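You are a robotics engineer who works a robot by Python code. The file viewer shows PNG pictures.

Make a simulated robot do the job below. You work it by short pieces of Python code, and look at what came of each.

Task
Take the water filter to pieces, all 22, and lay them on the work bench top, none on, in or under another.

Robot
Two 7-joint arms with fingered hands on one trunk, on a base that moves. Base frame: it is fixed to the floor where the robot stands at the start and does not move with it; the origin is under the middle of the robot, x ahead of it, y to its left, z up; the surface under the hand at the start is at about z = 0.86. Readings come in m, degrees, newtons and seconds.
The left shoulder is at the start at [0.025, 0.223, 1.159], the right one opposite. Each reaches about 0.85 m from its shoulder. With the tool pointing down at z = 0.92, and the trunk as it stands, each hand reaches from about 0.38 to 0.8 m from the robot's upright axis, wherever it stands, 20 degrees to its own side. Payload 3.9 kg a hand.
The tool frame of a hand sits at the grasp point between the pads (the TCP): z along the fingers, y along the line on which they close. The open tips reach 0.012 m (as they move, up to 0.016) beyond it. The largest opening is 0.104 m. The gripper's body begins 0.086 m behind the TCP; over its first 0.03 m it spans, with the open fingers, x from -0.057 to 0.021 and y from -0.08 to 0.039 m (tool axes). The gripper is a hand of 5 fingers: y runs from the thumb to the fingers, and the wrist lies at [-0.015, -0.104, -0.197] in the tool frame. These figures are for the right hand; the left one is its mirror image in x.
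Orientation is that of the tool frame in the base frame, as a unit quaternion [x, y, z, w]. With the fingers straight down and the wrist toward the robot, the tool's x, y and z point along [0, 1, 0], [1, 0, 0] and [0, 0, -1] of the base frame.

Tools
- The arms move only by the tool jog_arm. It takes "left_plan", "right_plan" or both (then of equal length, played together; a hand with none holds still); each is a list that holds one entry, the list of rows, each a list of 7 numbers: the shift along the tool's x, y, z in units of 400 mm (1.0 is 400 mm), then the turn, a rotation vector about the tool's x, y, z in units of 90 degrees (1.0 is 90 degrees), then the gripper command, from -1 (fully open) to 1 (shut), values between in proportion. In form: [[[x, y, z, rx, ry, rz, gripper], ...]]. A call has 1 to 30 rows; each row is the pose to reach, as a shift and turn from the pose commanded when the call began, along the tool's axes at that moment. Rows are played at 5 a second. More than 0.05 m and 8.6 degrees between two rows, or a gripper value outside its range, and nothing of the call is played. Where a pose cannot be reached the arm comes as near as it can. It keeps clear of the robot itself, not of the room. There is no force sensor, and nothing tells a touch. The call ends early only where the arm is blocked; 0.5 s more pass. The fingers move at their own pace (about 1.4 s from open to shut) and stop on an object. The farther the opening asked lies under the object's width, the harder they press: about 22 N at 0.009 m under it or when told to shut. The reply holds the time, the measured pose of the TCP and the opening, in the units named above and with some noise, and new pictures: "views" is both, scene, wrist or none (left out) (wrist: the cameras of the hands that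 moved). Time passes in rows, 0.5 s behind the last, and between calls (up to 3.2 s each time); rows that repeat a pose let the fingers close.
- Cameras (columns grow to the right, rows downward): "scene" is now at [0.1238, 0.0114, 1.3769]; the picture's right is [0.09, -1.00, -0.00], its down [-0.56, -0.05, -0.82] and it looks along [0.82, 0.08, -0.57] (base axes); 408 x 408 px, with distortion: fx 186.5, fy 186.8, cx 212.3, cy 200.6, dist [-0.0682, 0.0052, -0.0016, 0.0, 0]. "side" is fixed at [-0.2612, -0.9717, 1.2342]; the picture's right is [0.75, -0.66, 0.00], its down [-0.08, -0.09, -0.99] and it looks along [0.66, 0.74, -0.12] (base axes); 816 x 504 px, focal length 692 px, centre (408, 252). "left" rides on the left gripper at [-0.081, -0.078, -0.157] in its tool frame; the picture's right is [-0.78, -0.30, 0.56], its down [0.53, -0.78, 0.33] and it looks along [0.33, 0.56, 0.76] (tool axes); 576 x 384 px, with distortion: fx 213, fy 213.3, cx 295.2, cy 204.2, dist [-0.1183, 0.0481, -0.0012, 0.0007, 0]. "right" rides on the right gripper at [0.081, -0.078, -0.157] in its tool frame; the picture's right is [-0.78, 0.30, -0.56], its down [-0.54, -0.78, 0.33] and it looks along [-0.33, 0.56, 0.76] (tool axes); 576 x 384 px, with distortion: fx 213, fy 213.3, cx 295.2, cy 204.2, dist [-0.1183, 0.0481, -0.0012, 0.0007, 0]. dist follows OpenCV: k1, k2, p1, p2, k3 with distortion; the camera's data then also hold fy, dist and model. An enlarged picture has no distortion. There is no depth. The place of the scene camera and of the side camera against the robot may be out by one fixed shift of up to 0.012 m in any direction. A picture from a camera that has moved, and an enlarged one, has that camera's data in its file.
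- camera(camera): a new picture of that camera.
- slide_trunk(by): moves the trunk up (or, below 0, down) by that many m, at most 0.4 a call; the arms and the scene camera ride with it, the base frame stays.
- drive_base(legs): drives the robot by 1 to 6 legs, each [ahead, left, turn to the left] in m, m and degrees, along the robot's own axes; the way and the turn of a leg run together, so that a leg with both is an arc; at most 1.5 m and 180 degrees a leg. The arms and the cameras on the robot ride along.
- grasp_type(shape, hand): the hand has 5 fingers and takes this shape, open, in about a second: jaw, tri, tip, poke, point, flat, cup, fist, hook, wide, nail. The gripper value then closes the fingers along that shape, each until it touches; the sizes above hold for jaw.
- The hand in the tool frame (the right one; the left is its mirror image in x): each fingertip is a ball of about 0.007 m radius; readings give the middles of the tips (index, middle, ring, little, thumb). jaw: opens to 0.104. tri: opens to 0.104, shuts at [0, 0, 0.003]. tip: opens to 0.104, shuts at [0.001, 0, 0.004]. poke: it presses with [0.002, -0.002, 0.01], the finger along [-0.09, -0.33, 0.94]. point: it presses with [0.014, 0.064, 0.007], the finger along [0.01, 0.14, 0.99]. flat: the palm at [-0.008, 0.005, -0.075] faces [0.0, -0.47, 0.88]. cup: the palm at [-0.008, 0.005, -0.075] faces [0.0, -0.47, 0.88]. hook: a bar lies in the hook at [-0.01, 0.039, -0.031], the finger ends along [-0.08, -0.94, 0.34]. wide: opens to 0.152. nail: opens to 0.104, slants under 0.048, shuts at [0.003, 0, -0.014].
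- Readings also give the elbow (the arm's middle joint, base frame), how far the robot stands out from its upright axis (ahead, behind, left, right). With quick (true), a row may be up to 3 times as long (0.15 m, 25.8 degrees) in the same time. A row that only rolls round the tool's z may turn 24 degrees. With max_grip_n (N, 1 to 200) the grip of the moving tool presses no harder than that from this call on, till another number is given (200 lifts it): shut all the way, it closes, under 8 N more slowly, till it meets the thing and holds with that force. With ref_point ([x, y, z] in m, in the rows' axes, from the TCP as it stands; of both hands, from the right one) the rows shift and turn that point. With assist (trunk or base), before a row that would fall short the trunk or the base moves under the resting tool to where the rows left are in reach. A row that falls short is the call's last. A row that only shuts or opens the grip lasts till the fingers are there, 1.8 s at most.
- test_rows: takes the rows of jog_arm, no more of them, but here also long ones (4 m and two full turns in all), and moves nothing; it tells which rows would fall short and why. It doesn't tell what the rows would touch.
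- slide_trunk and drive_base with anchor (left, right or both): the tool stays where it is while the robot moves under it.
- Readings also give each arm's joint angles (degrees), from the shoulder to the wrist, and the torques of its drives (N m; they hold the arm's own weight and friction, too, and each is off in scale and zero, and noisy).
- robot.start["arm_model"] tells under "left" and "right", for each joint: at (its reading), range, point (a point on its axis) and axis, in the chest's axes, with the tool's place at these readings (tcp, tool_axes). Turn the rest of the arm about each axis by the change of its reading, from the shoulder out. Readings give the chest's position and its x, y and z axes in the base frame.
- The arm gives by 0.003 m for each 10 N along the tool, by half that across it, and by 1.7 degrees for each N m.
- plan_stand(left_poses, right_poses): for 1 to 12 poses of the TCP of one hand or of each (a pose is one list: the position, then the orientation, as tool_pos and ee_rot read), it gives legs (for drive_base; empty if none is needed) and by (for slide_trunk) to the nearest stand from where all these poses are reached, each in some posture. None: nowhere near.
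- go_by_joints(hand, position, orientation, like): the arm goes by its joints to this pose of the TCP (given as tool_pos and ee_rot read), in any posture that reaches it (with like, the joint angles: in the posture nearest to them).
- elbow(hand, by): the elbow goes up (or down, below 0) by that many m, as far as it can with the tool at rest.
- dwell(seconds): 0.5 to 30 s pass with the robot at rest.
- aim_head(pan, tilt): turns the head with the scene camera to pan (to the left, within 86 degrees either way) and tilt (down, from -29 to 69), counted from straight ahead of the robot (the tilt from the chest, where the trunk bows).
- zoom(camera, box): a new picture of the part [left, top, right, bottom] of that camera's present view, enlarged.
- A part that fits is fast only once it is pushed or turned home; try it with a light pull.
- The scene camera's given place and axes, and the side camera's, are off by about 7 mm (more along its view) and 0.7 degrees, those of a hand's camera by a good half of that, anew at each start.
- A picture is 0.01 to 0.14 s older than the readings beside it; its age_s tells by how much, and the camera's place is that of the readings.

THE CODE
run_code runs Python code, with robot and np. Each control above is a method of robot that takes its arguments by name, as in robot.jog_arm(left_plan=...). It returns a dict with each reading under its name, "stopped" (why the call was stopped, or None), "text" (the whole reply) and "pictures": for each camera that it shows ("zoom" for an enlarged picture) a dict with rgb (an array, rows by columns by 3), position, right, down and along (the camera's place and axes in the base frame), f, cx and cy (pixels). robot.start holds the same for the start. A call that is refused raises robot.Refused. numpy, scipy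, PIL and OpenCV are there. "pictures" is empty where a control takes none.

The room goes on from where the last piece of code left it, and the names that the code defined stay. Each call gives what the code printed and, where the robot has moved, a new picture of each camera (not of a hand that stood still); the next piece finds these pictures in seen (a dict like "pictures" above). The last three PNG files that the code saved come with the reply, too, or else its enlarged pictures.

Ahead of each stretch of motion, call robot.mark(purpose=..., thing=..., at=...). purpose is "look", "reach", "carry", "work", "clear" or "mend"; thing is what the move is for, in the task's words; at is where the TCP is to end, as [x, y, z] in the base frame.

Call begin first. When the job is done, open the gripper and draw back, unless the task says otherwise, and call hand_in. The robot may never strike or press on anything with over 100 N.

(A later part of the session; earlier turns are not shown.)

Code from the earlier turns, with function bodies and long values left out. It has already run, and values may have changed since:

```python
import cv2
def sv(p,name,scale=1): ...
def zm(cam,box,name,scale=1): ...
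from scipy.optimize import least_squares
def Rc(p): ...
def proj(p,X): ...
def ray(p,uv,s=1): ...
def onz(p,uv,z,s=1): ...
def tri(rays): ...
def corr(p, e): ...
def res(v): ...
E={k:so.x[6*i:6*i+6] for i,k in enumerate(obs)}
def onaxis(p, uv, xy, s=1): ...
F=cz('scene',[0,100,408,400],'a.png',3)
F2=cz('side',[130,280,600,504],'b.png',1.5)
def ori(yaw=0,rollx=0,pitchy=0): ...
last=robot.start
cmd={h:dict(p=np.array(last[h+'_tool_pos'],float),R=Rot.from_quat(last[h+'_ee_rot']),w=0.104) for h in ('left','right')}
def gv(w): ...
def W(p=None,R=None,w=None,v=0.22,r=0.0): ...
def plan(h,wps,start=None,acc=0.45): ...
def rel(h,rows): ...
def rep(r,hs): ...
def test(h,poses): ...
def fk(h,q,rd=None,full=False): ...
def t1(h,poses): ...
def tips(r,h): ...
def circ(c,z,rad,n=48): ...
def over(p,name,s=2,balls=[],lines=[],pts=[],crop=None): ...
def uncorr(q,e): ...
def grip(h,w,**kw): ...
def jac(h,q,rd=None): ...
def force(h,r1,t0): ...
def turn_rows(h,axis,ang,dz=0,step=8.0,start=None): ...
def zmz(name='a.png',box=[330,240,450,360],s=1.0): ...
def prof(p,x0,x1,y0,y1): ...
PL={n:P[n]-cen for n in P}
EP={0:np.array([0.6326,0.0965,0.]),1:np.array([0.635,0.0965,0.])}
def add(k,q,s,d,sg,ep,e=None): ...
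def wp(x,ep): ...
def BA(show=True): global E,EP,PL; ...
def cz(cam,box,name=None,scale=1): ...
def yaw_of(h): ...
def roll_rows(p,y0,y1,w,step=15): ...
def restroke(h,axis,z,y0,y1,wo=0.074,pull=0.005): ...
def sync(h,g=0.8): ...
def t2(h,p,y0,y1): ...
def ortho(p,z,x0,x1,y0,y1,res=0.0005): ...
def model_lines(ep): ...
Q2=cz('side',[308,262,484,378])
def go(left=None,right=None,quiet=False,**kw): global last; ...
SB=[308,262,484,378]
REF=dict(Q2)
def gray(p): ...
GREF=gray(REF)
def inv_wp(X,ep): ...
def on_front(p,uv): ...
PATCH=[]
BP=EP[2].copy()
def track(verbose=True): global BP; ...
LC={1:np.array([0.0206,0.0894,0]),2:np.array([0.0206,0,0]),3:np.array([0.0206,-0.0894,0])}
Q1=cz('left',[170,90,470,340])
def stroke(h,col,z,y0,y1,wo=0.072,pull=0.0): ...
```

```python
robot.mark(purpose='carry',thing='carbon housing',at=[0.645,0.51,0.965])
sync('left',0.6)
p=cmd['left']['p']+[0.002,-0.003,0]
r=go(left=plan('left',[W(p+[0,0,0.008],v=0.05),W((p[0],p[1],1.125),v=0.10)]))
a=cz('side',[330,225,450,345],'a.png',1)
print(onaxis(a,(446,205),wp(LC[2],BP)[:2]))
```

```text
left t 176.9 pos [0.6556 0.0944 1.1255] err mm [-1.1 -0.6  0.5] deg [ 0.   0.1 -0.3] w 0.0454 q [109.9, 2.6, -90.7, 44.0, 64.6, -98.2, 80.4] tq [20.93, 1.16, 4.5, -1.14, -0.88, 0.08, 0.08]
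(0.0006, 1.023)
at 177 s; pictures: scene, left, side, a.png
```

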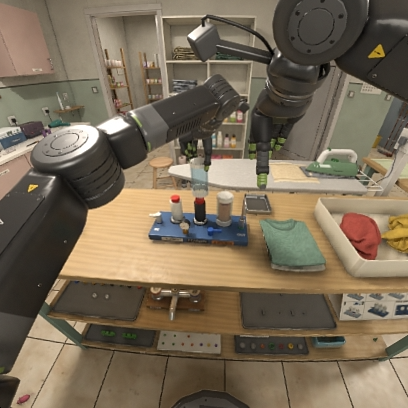

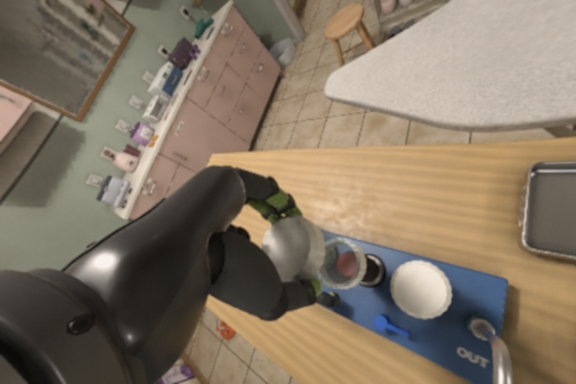

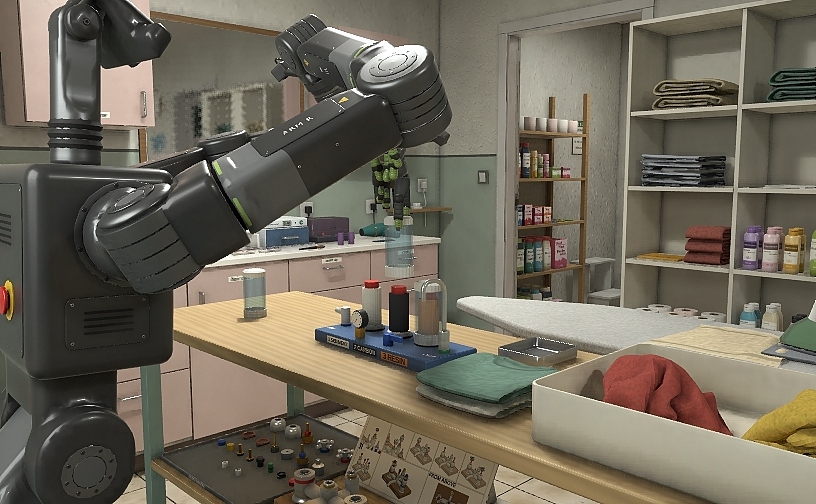

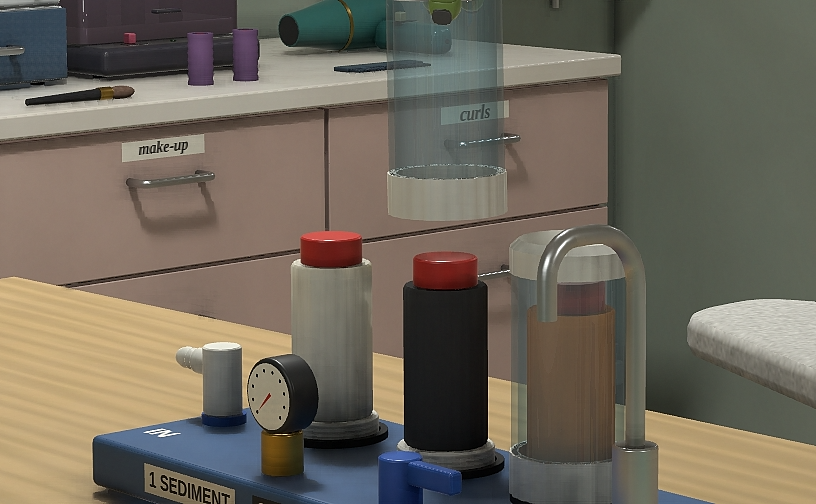

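```python
r=go(left=plan('left',[W((0.65,0.30,1.125),ori(33),r=0.06),W((0.645,0.505,1.03),ori(22),r=0.04),W((0.645,0.505,0.975),v=0.1),W((0.645,0.505,0.9655),v=0.03)]))
a=cz('side',[255,275,315,330],'a.png',1)
```

```text
left t 180.6 pos [0.6438 0.5063 0.9667] err mm [-1.2  1.3  1.2] deg [ 0.2 -0.1 -0.1] w 0.0454 q [94.1, 53.3, -91.2, 56.1, 73.0, -57.1, 29.9] tq [15.2, -0.02, 5.81, -0.81, -0.21, 0.26, -0.03]
at 181 s; pictures: scene, left, side, a.png
```

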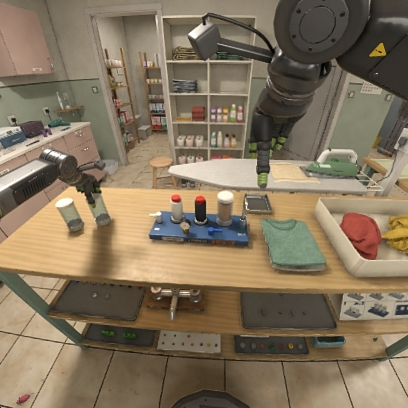

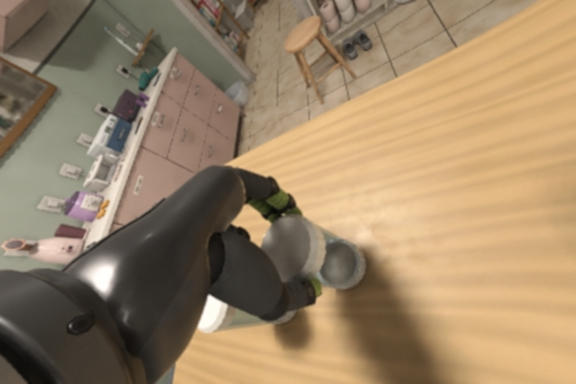

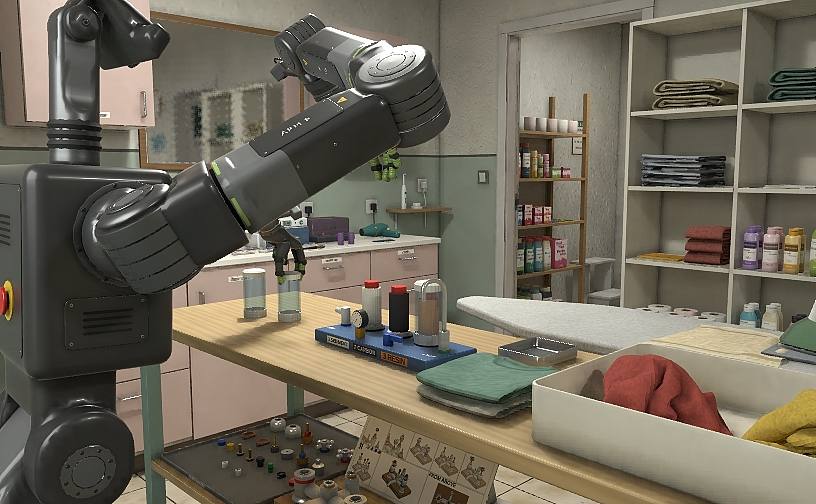

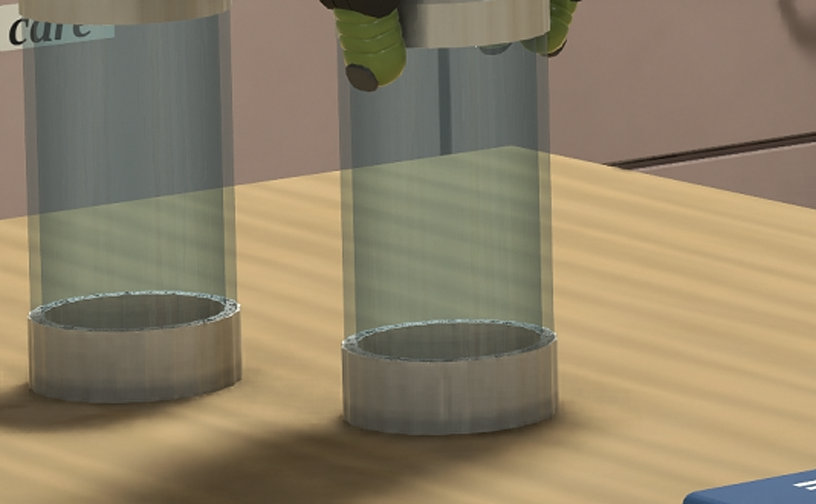

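```python
robot.mark(purpose='clear',thing='carbon housing',at=[0.645,0.40,1.07])
c=cmd['left']
r=go(left=[(c['p'],c['R'],0.08)]*3+plan('left',[W((0.645,0.505,1.06),r=0.03),W((0.645,0.38,1.075),ori(0))],start=dict(p=c['p'],R=c['R'],w=0.08)))
sp=wp(PL['sp'],track()); print(sp)
G=np.array([sp[0],sp[1]-0.003,0.921]); Rg=ori(0,55); zt=Rg.apply([0,0,1])
print(t1('right',[((0.58,-0.16,1.08),ori(0,35)),(G-0.08*zt,Rg),(G,Rg),(G+[0,0,0.04],Rg),((0.53,-0.09,0.97),ori(0,20)),((0.49,-0.09,0.92),ori(0,-35)),((0.49,-0.09,0.874),ori(0,-35))]))
def raw(q): return uncorr(q,q['e']) 
print('shirt',onz(F,(790,735),0.90,3),onz(F,(762,627),0.90,3), onaxis(F2,(746,425),(0.47,-0.145),1.5))
```

```text
left t 184.3 pos [0.6421 0.3827 1.0747] err mm [-2.9  2.7 -0.3] deg [-0.1  0.2  0. ] w 0.08 q [103.0, 49.1, -86.2, 64.9, 80.8, -67.9, 17.0] tq [16.11, -1.96, 6.11, -0.27, -0.09, 0.53, -0.02]
base [0.6338 0.0989 0.006 ] n 8 rms 0.07
[ 0.6347 -0.0556  0.9325]
every row is in reach
shirt [ 0.4755 -0.1389  0.9   ] [ 0.6739 -0.1289  0.9   ] (0.0046, 0.9043)
at 184 s; pictures: scene, left, side, 213_zoom.png
```

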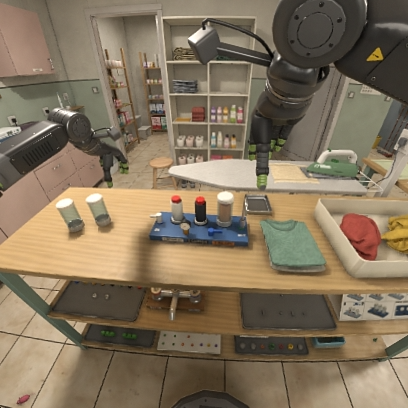

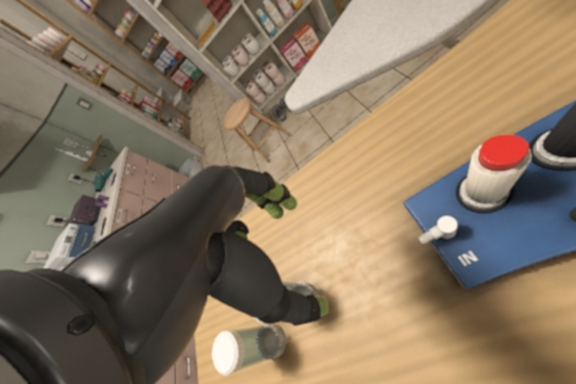

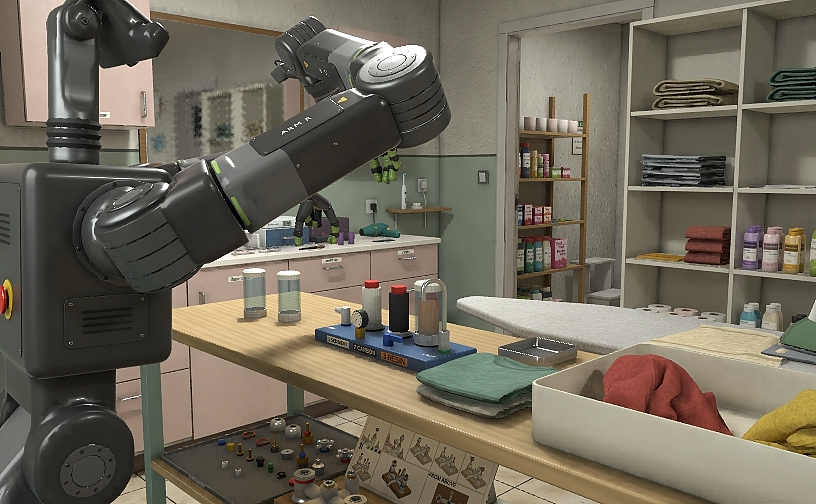

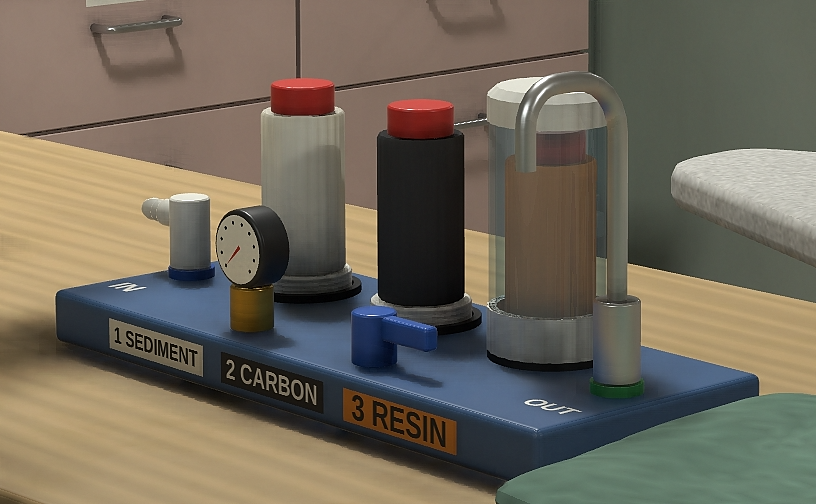

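```python
Rg=ori(0,51); zt=Rg.apply([0,0,1]); G=np.array([sp[0],sp[1]-0.003,0.922])
robot.mark(purpose='reach',thing='outlet spout',at=list(map(float,G)))
r=robot.grasp_type(shape='tri',hand='right'); last=r
r=go(right=plan('right',[W((0.57,-0.16,1.08),ori(0,32),w=0.06,r=0.06),W(G-0.085*zt,Rg,w=0.048,r=0.02),W(G-0.04*zt,v=0.08)]))
print(r['right_fingertips'])
Q1=cz('right',[130,60,430,320]); over(Q1,'a.png',2,tips(r,'right')[[0,1,4]],model_lines(BP)[5:])
Q2_=cz('side',[400,270,540,390]); over(Q2_,'b.png',1.3,tips(r,'right')[[0,1,4]],model_lines(BP)[5:])
Q3=cz('scene',[215,175,295,255]); over(Q3,'c.png',2,tips(r,'right')[[0,1,4]],model_lines(BP)[5:])
```

```text
right t 188.4 pos [ 0.635  -0.0893  0.9469] err mm [ 0.3  0.4 -0.3] deg [-0.1  0.3  0.2] w 0.0472 q [72.3, 39.5, -74.0, 78.1, -89.6, 30.8, -135.0] tq [15.84, 1.08, 7.25, 2.7, 0.08, -1.13, 0.22]
[[0.0084, 0.0299, 0.0043], [-0.0092, 0.0309, 0.0049], [-0.0251, -0.0075, -0.0542], [-0.0359, -0.0074, -0.0618], [0.0005, -0.0324, 0.0031]]
at 188 s; pictures: scene, right, side, a.png, b.png, c.png
```

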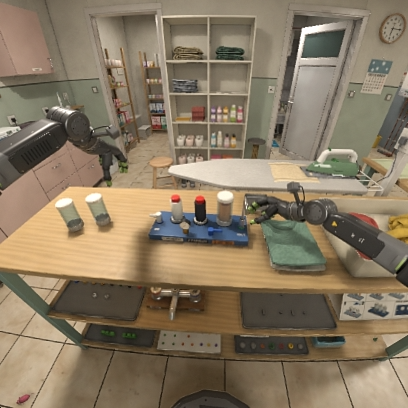

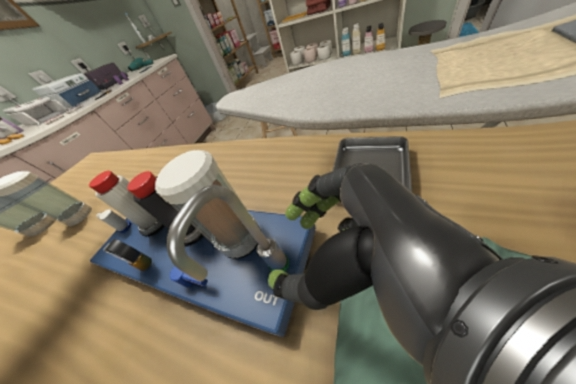

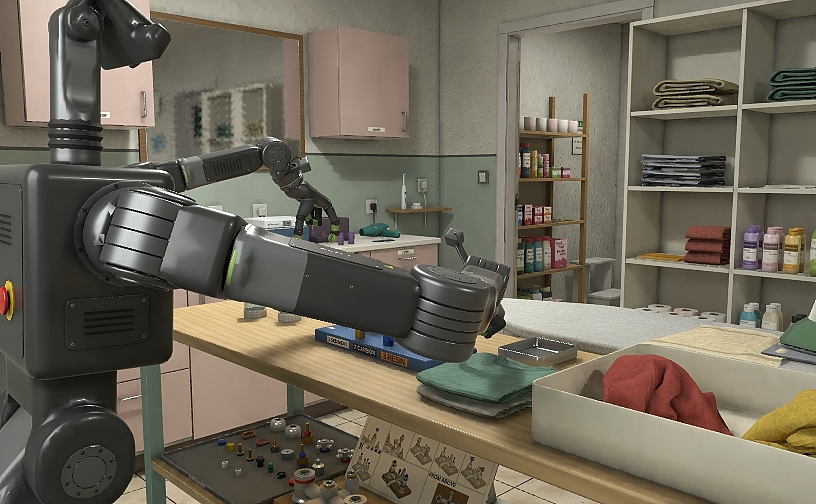

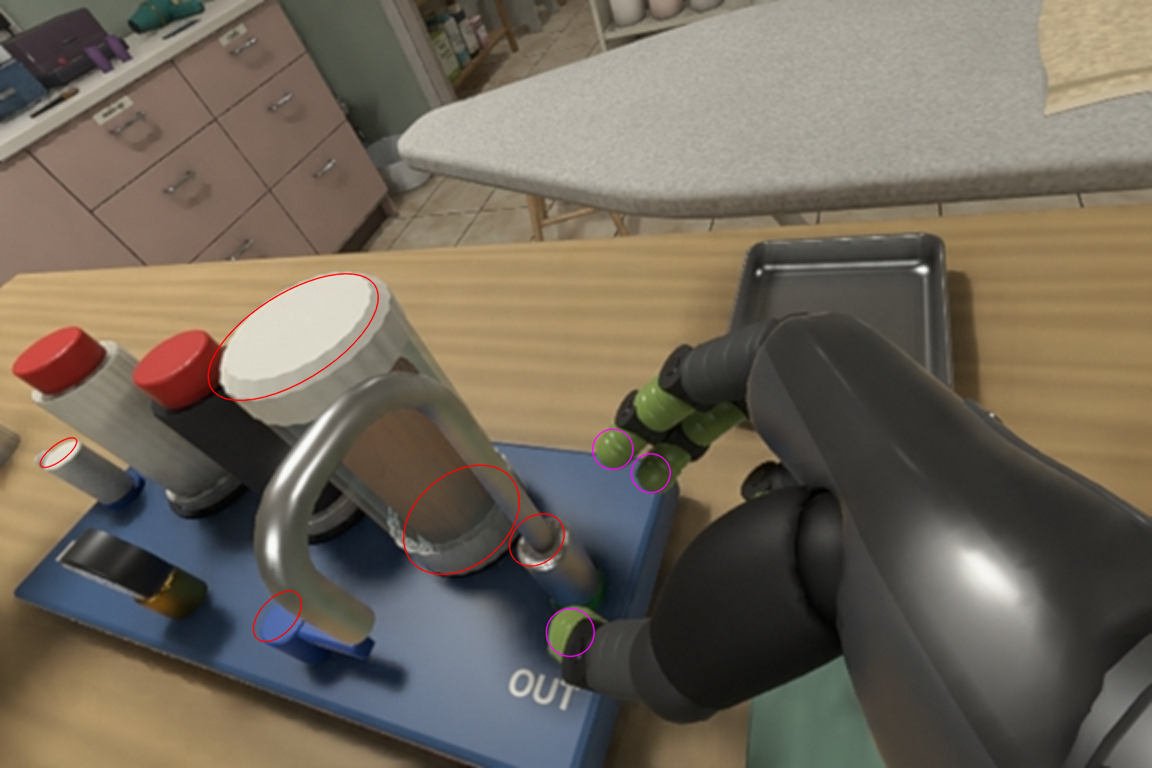

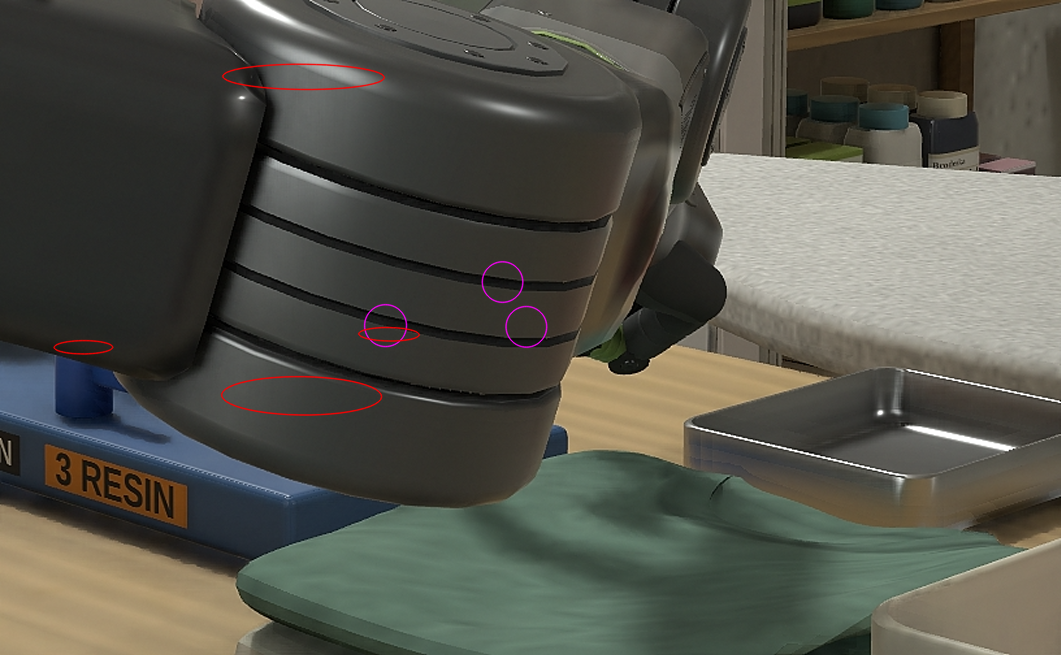

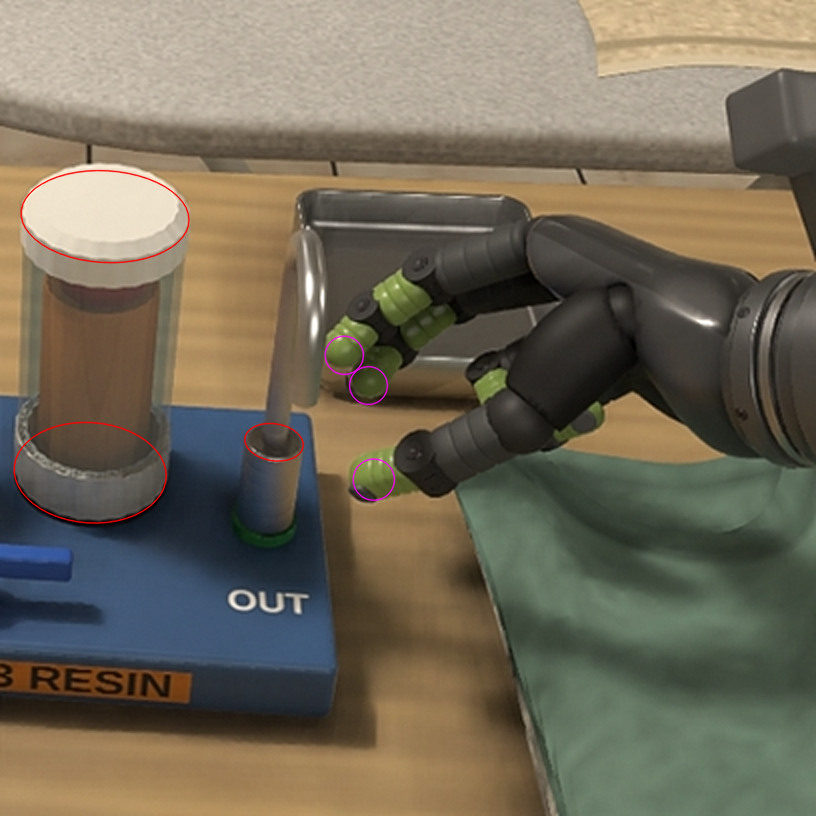

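```python
print(last['right_elbow'])
r=go(right=plan('right',[W(G+[0.0005,0,0],w=0.042,v=0.06)]))
r=grip('right',0.0,max_grip_n=22); t0=r['right_joint torques']; pg=np.array(r['right_tool_pos'])
robot.mark(purpose='work',thing='outlet spout',at=list(map(float,G+[0,0,0.008])))
r=go(right=plan('right',[W(cmd['right']['p']+[0,0,0.008],v=0.02)])); print(force('right',r,t0),r['right_fingertips'])
Q3=cz('scene',[215,185,275,250],'c.png',2)
```

```text
[0.2737, -0.4169, 1.0729]
right t 190.3 pos [ 0.635  -0.0588  0.9227] err mm [-0.2 -0.2  0.7] deg [0.  0.1 0.3] w 0.0414 q [70.9, 35.7, -76.0, 76.5, -94.4, 27.7, -130.9] tq [16.62, 1.71, 6.64, 3.23, 0.05, -0.98, 0.22]
right t 192.2 pos [ 0.635  -0.0589  0.9223] err mm [-0.2 -0.3  0.3] deg [-0.1  0.3  0.2] w 0.0107 q [70.9, 35.7, -76.0, 76.6, -94.5, 27.7, -130.9] tq [15.95, 1.81, 6.59, 2.4, 0.04, -0.76, 0.17]
tips [[0.0108, 0.0131, 0.0051], [-0.0091, 0.0136, 0.0038], [-0.0245, -0.0062, -0.0621], [-0.0356, -0.0076, -0.0667], [-0.0004, -0.0145, 0.003]]
right t 193.2 pos [ 0.6349 -0.0593  0.9234] err mm [-0.3 -0.7 -6.6] deg [-0.7  0.7  0.2] w 0.0108 q [71.4, 36.0, -76.3, 77.2, -95.3, 28.5, -129.6] tq [21.73, 2.24, 11.5, 4.85, 0.62, -2.55, 0.46]
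[-1.7 -1.  11.1] [[0.0107, 0.0122, 0.0055], [-0.0091, 0.0136, 0.0038], [-0.0249, -0.0035, -0.066], [-0.0369, -0.0058, -0.071], [-0.0018, -0.0151, 0.0026]]
at 193 s; pictures: scene, right, side, c.png
```

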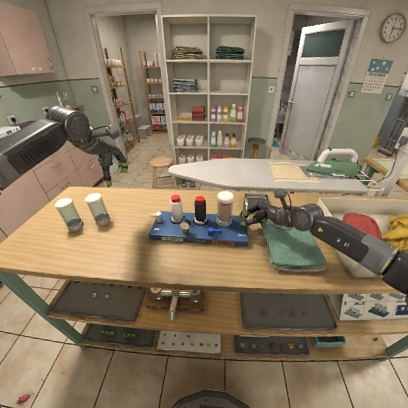

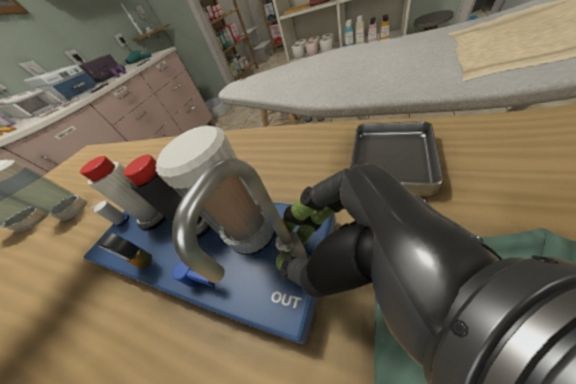

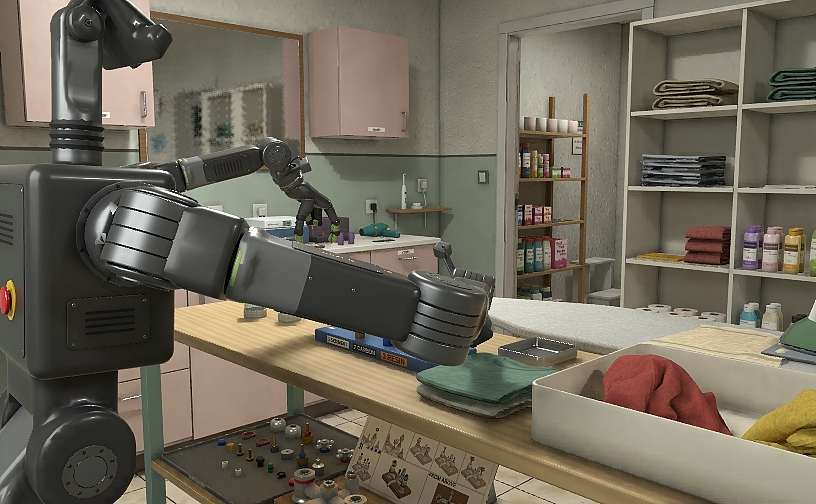

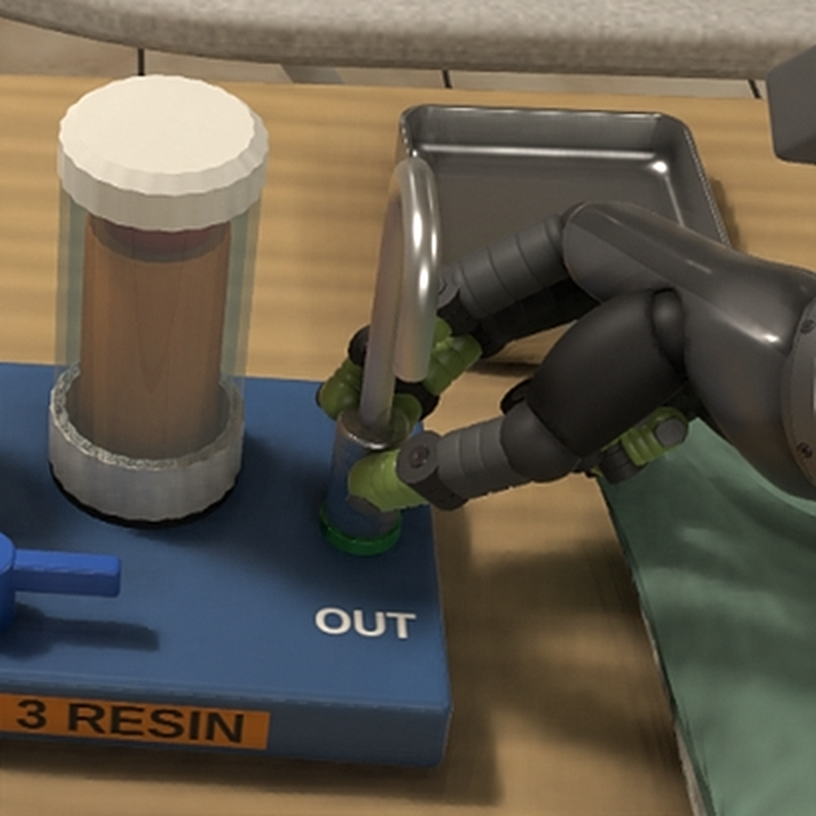

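```python
Q3a=Q3
r=go(right=plan('right',[W(cmd['right']['p']+[0,0,0.004],v=0.02)])); print(force('right',r,t0),r['right_fingertips'])
Q3=cz('scene',[215,185,275,250],'c.png',2)
a=cz('side',[340,330,440,380],'a.png',1); track()
```

```text
right t 194.1 pos [ 0.6344 -0.0603  0.9348] err mm [-0.8 -1.7  0.8] deg [-0.1  0.1  0.1] w 0.0111 q [72.0, 36.2, -75.8, 77.5, -94.9, 28.8, -129.5] tq [16.4, 0.7, 7.66, 2.18, 0.23, -1.17, 0.08]
[1.3 1.3 1. ] [[0.0095, 0.0117, 0.0049], [-0.008, 0.0132, 0.0036], [-0.0249, -0.0035, -0.066], [-0.0369, -0.0058, -0.071], [0.001, -0.016, 0.0033]]
base [0.6331 0.0987 0.0015] n 7 rms 0.06
at 194 s; pictures: scene, right, side, c.png, a.png
```

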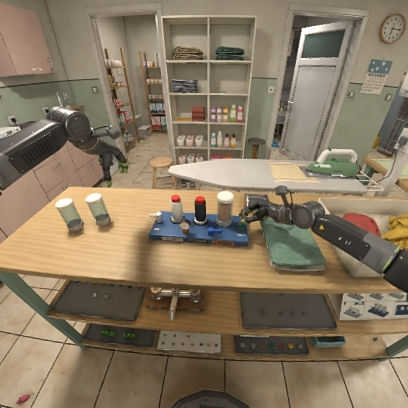

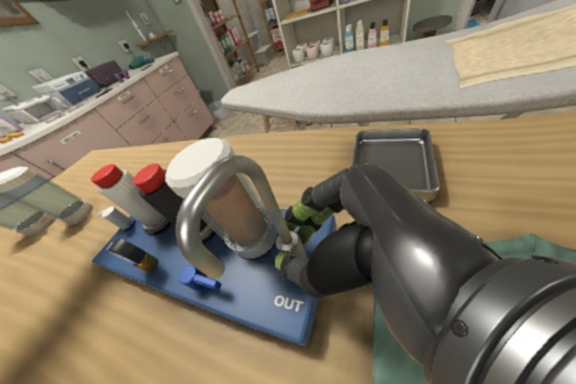

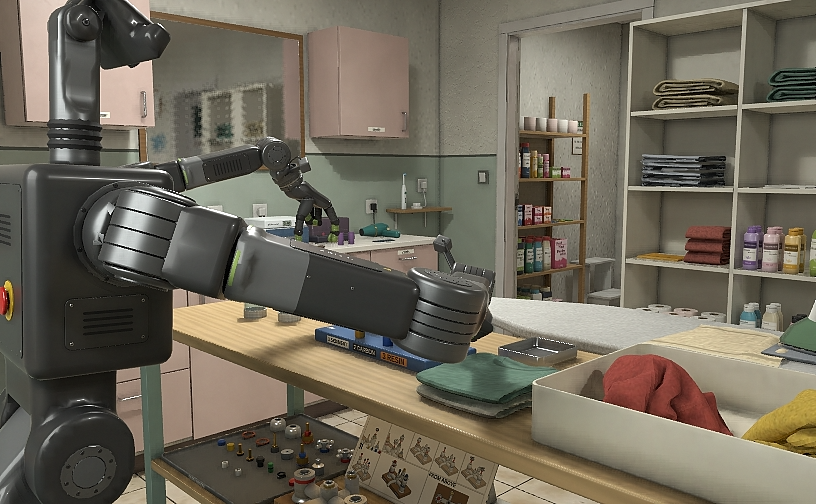

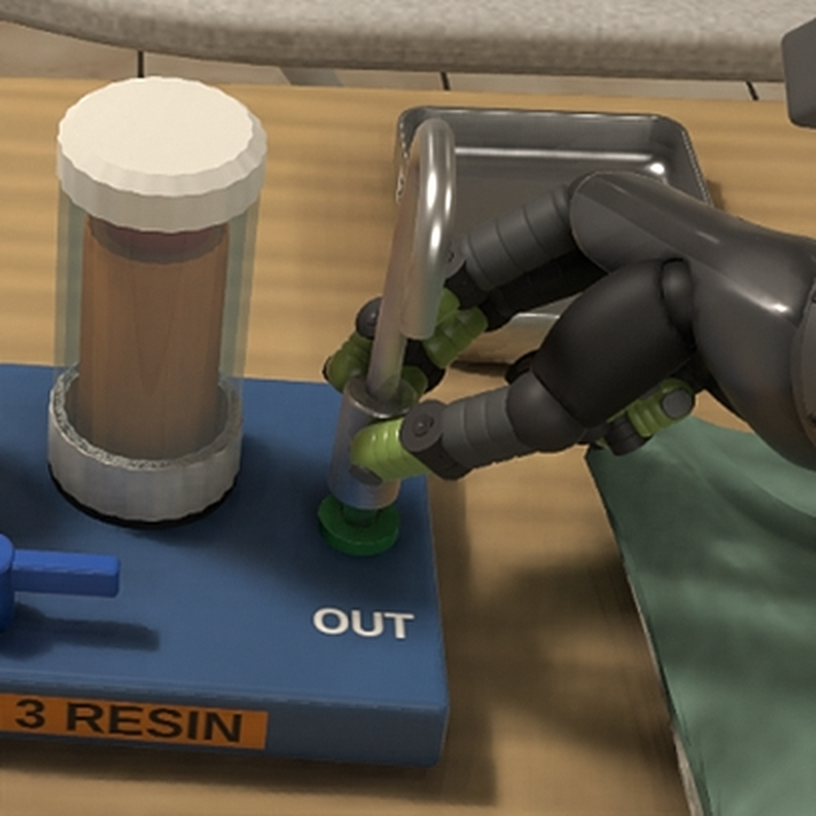

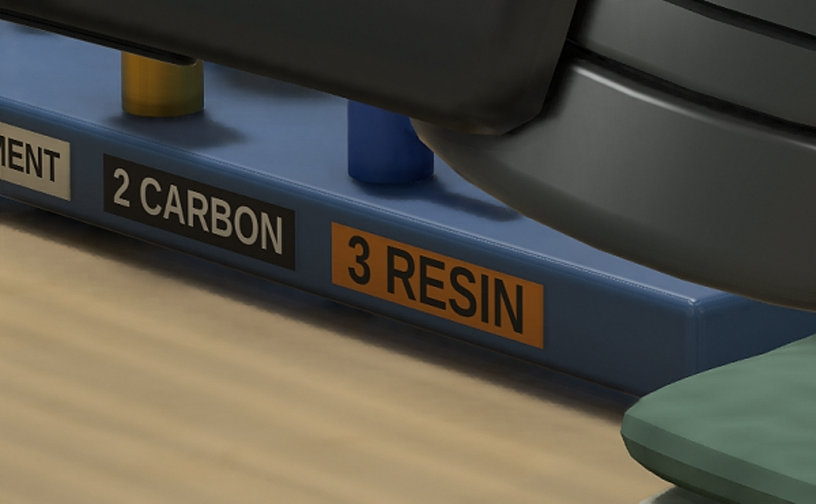

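```python
print(t1('right',[(G+[0,0,0.04],Rg),((0.55,-0.08,0.97),ori(0,35)),((0.49,-0.09,0.92),ori(0,-37)),((0.49,-0.09,0.874),ori(0,-37))]))
robot.mark(purpose='carry',thing='outlet spout',at=[0.49,-0.09,0.875])
p=cmd['right']['p']
r=go(right=plan('right',[W(p+[0,0.0005,0.028],v=0.05),W(p+[-0.01,0,0.04],r=0.01,v=0.1),W((0.55,-0.08,0.975),ori(0,35),r=0.03),W((0.49,-0.09,0.915),ori(0,-37),r=0.01),W((0.49,-0.09,0.887),v=0.06)]))
print(r['right_fingertips'])
Q3=cz('scene',[205,215,295,290],'c.png',2)
a=cz('side',[330,310,470,410],'a.png',1.3)
b=cz('right',[130,90,430,340],'b.png',1.5)
```

```text
every row is in reach
right t 198.7 pos [ 0.4889 -0.0911  0.8886] err mm [-1.1 -1.1  1.6] deg [-0.3  0.2 -0.1] w 0.0105 q [95.0, 10.7, -111.4, 98.2, -130.4, 101.1, -101.9] tq [15.21, 0.66, 6.24, 0.55, -0.79, 0.58, 0.34]
[[0.0084, 0.0122, 0.005], [-0.0096, 0.0106, 0.0026], [-0.0249, -0.0035, -0.066], [-0.0369, -0.0058, -0.071], [0.0019, -0.0158, 0.0035]]
at 199 s; pictures: scene, right, side, c.png, a.png, b.png
```

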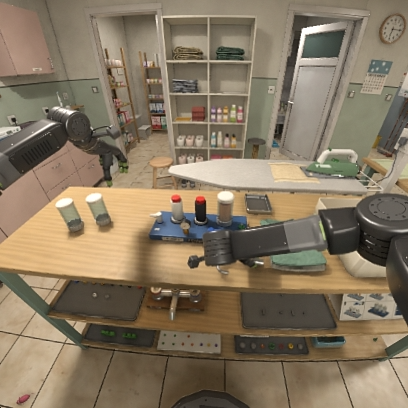

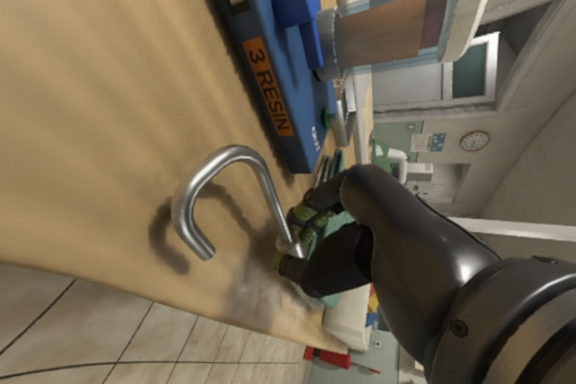

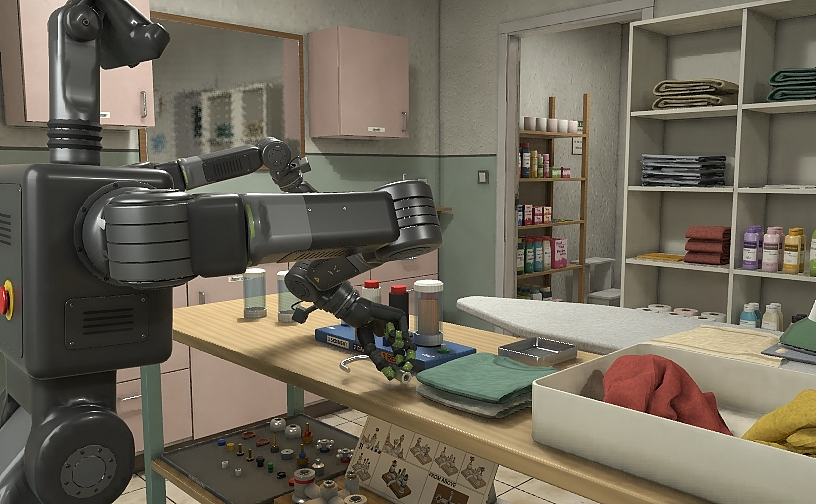

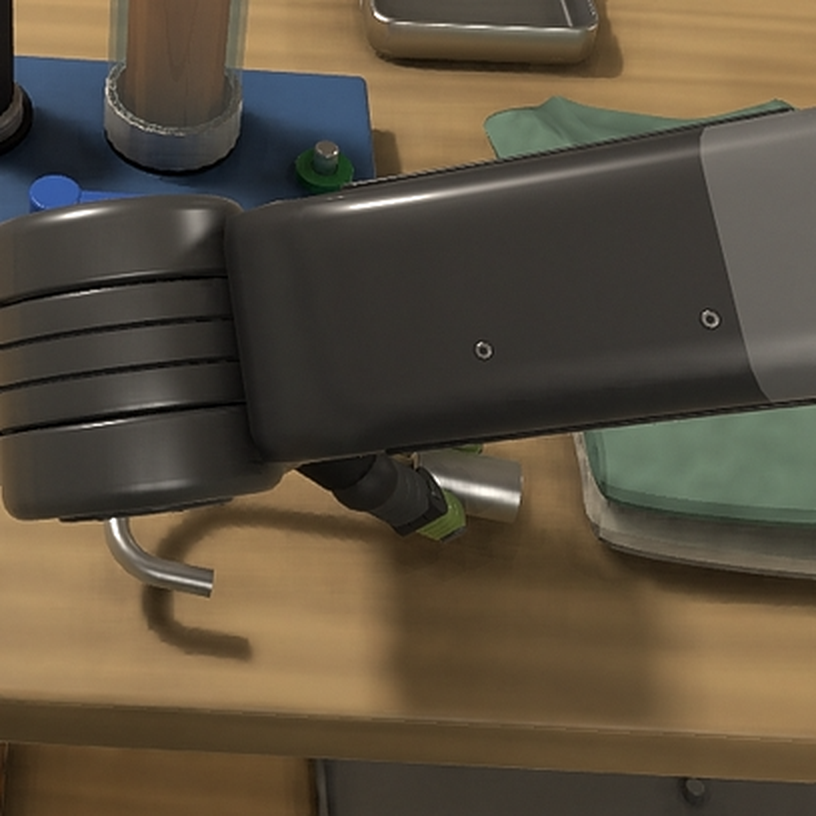

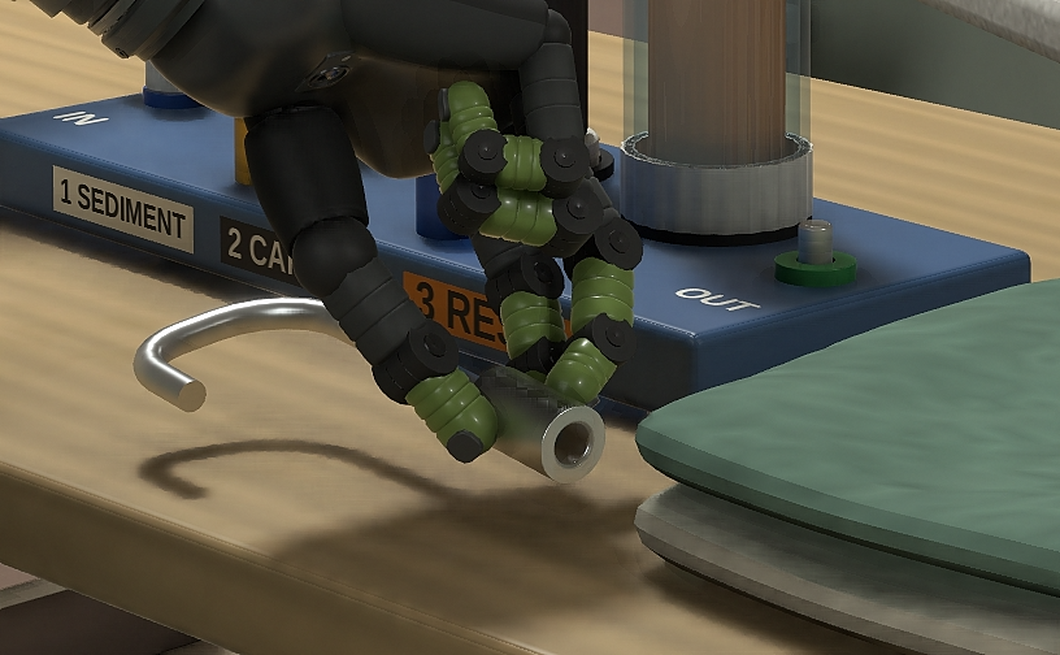

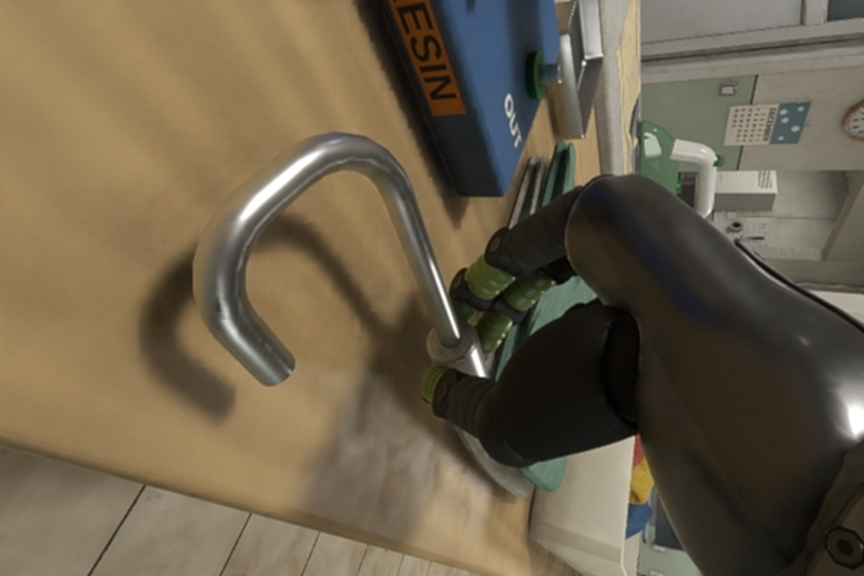

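```python
tip=tri([ray(a,(193,397),1.3),ray(Q3,(214,582),2),ray(b,(282,373),1.5)]); end=tri([ray(a,(573,444),1.3),ray(Q3,(521,490),2)]); print(tip,end,tips(last,'right'))
print('edge',onz(Q3,(100,705),0.86,2),onz(Q3,(700,733),0.86,2),'shirt',onz(Q3,(592,538),0.865,2))
print(t1('right',[((0.495,-0.088,0.88),ori(0,-43)),((0.495,-0.088,0.874),ori(0,-43))]))
```

```text
(array([ 0.4416, -0.0142,  0.8841]), [0.5, 0.5, 0.7]) (array([ 0.4858, -0.1188,  0.8861]), [0.7, 0.7]) [[ 0.5011 -0.0875  0.8795]
 [ 0.4995 -0.1003  0.8923]
 [ 0.4856 -0.0709  0.9562]
 [ 0.4833 -0.0775  0.9675]
 [ 0.4731 -0.0917  0.8847]]
edge [0.4095 0.0211 0.86  ] [ 0.4189 -0.1709  0.86  ] shirt [ 0.4852 -0.1471  0.865 ]
every row is in reach
at 199 s; pictures: scene, side
```

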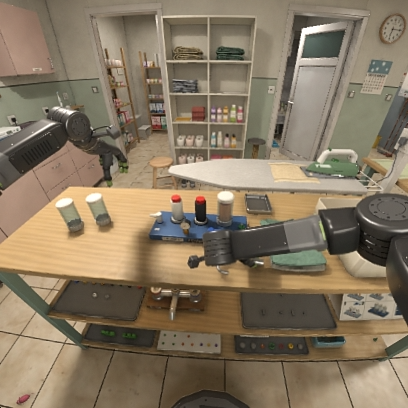

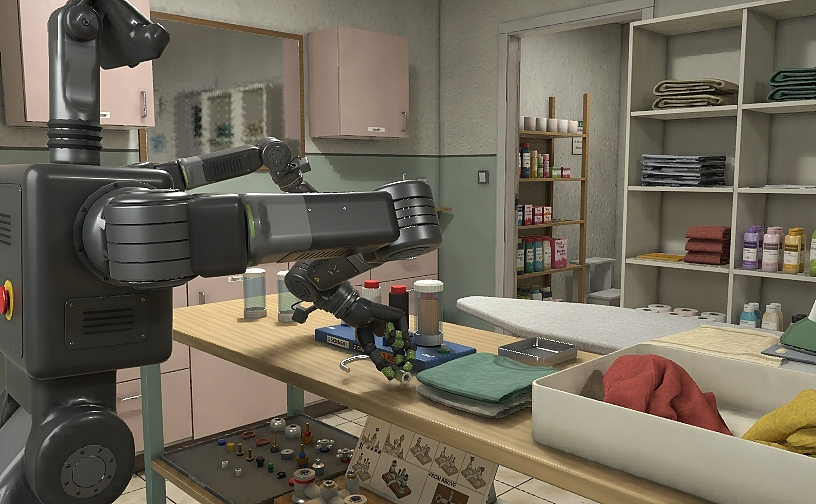

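```python
p=cmd['right']['p']+[0.008,0.002,-0.0128]
r=go(right=plan('right',[W(p,v=0.03)])); 
robot.mark(purpose='clear',thing='outlet spout',at=[0.47,-0.21,1.15])
R_=cmd['right']['R']
r=go(right=[(p,R_,0.02),(p,R_,0.03),(p,R_,0.04),(p,R_,0.042),(p,R_,0.042)],quiet=True)
r=go(right=plan('right',[W(p+[0,0.008,0.05],v=0.1,r=0.02),W((0.47,-0.21,1.15),ori(0))]))
Q3=cz('scene',[185,195,285,290],'c.png',2)
```

```text
right t 199.7 pos [ 0.4983 -0.0899  0.8772] err mm [ 0.3 -1.9  3. ] deg [-0.3 -0.  -0.1] w 0.0105 q [93.9, 9.9, -112.3, 95.4, -131.4, 99.4, -102.4] tq [13.42, -0.37, 4.65, 0.51, -0.63, 0.02, 0.36]
right t 204.9 pos [ 0.4706 -0.2117  1.1524] err mm [ 0.6 -1.7  2.4] deg [-0.3 -0.2  0.4] w 0.0426 q [115.5, 52.9, -81.7, 111.3, -99.4, 90.1, -122.7] tq [12.17, -2.44, 5.59, -1.55, -0.58, -0.29, 0.22]
at 205 s; pictures: scene, right, side, c.png
```

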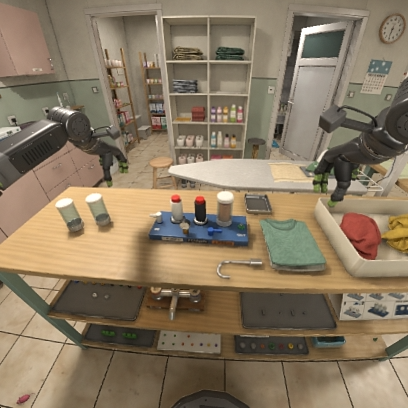

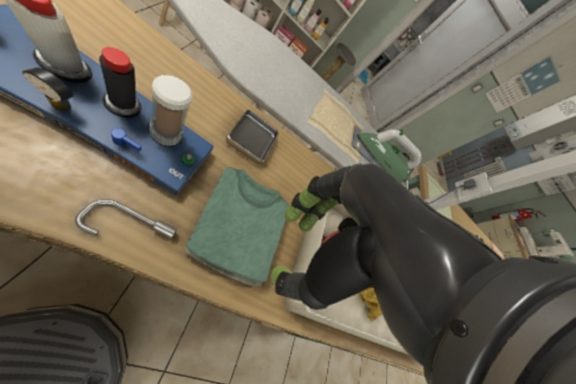

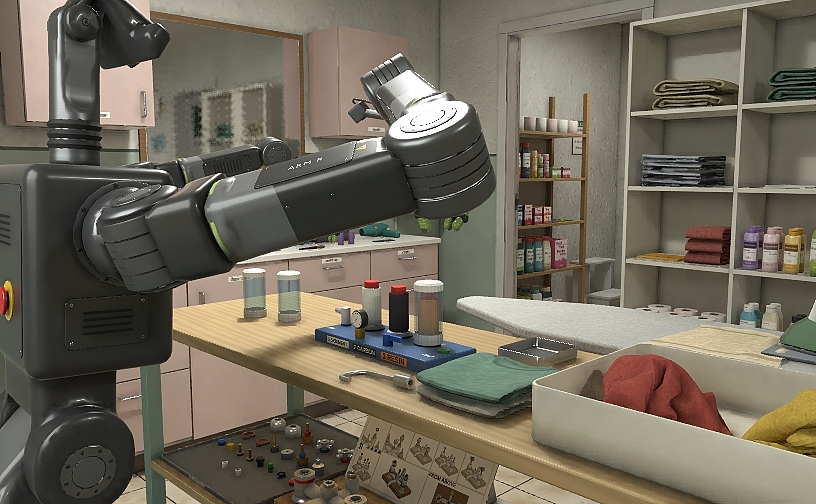

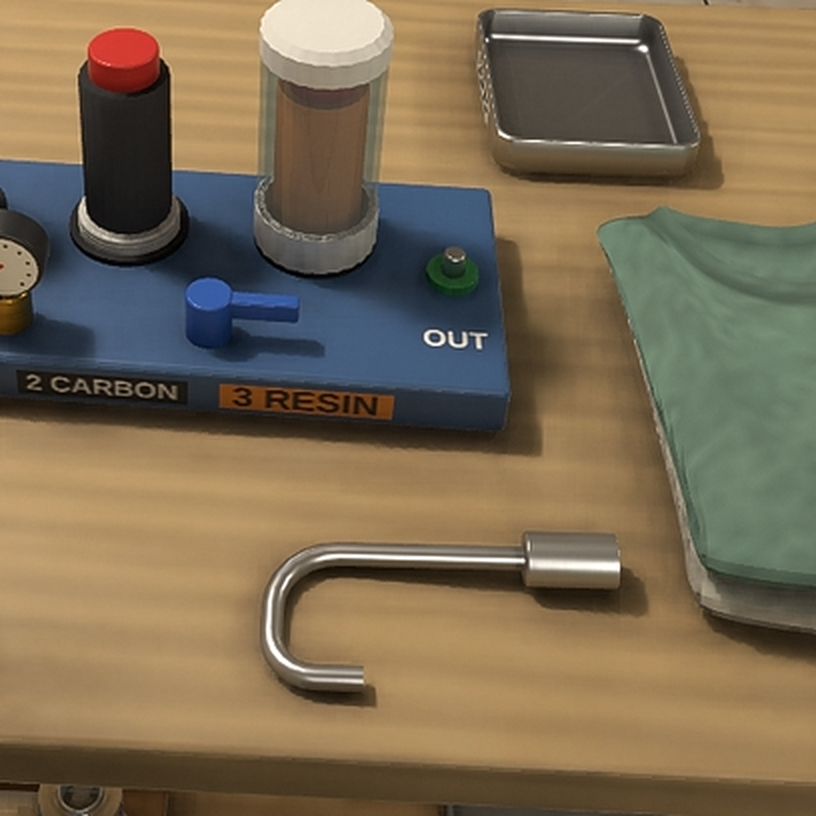

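```python
ax=wp(LC[3],track())[:2]; print(ax)
def t3(h,p,y0,y1):
    ys=np.arange(y0,y1+(1 if y1>y0 else -1),5 if y1>y0 else -5)
    s=t1(h,[((p[0],p[1],1.06),ori(y0))]+[(p,ori(y)) for y in ys])
    import re
    m=re.search(r'row (\d+)',s); return ('ok',y1) if not m else (int(ys[max(0,int(m.group(1))-2)]),s[30:150])
print(t3('left',(*ax,1.005),0,90),t3('left',(*ax,1.005),-20,-100),t3('left',(*ax,1.045),-20,-100),sep='\n')
print(t1('left',[((*ax,1.02),ori(20)),((*ax,1.125),ori(20))]),t1('left',[((*ax,1.02),ori(0)),((*ax,1.125),ori(0))]))
```

```text
base [0.6331 0.0987 0.0014] n 8 rms 0.05
[0.6538 0.0093]
(65, 'w 15, 16, 17, 18, 19, 20 (row 15: joint 2 at its end (1 is at the shoulder); short by 0.002 m and 7.0 degrees; no clear ')
(-85, 'w 15, 16, 17, 18 (row 15: the arm is stretched; short by 0.002 m and 6.0 degrees; no clear posture reaches the last pose')
(-80, 'w 14, 15, 16, 17, 18 (row 14: the arm is stretched; short by 0.001 m and 4.0 degrees; no clear posture reaches the last ')
every row is in reach every row is in reach
at 205 s; pictures: scene, side, 245_zoom.png
```

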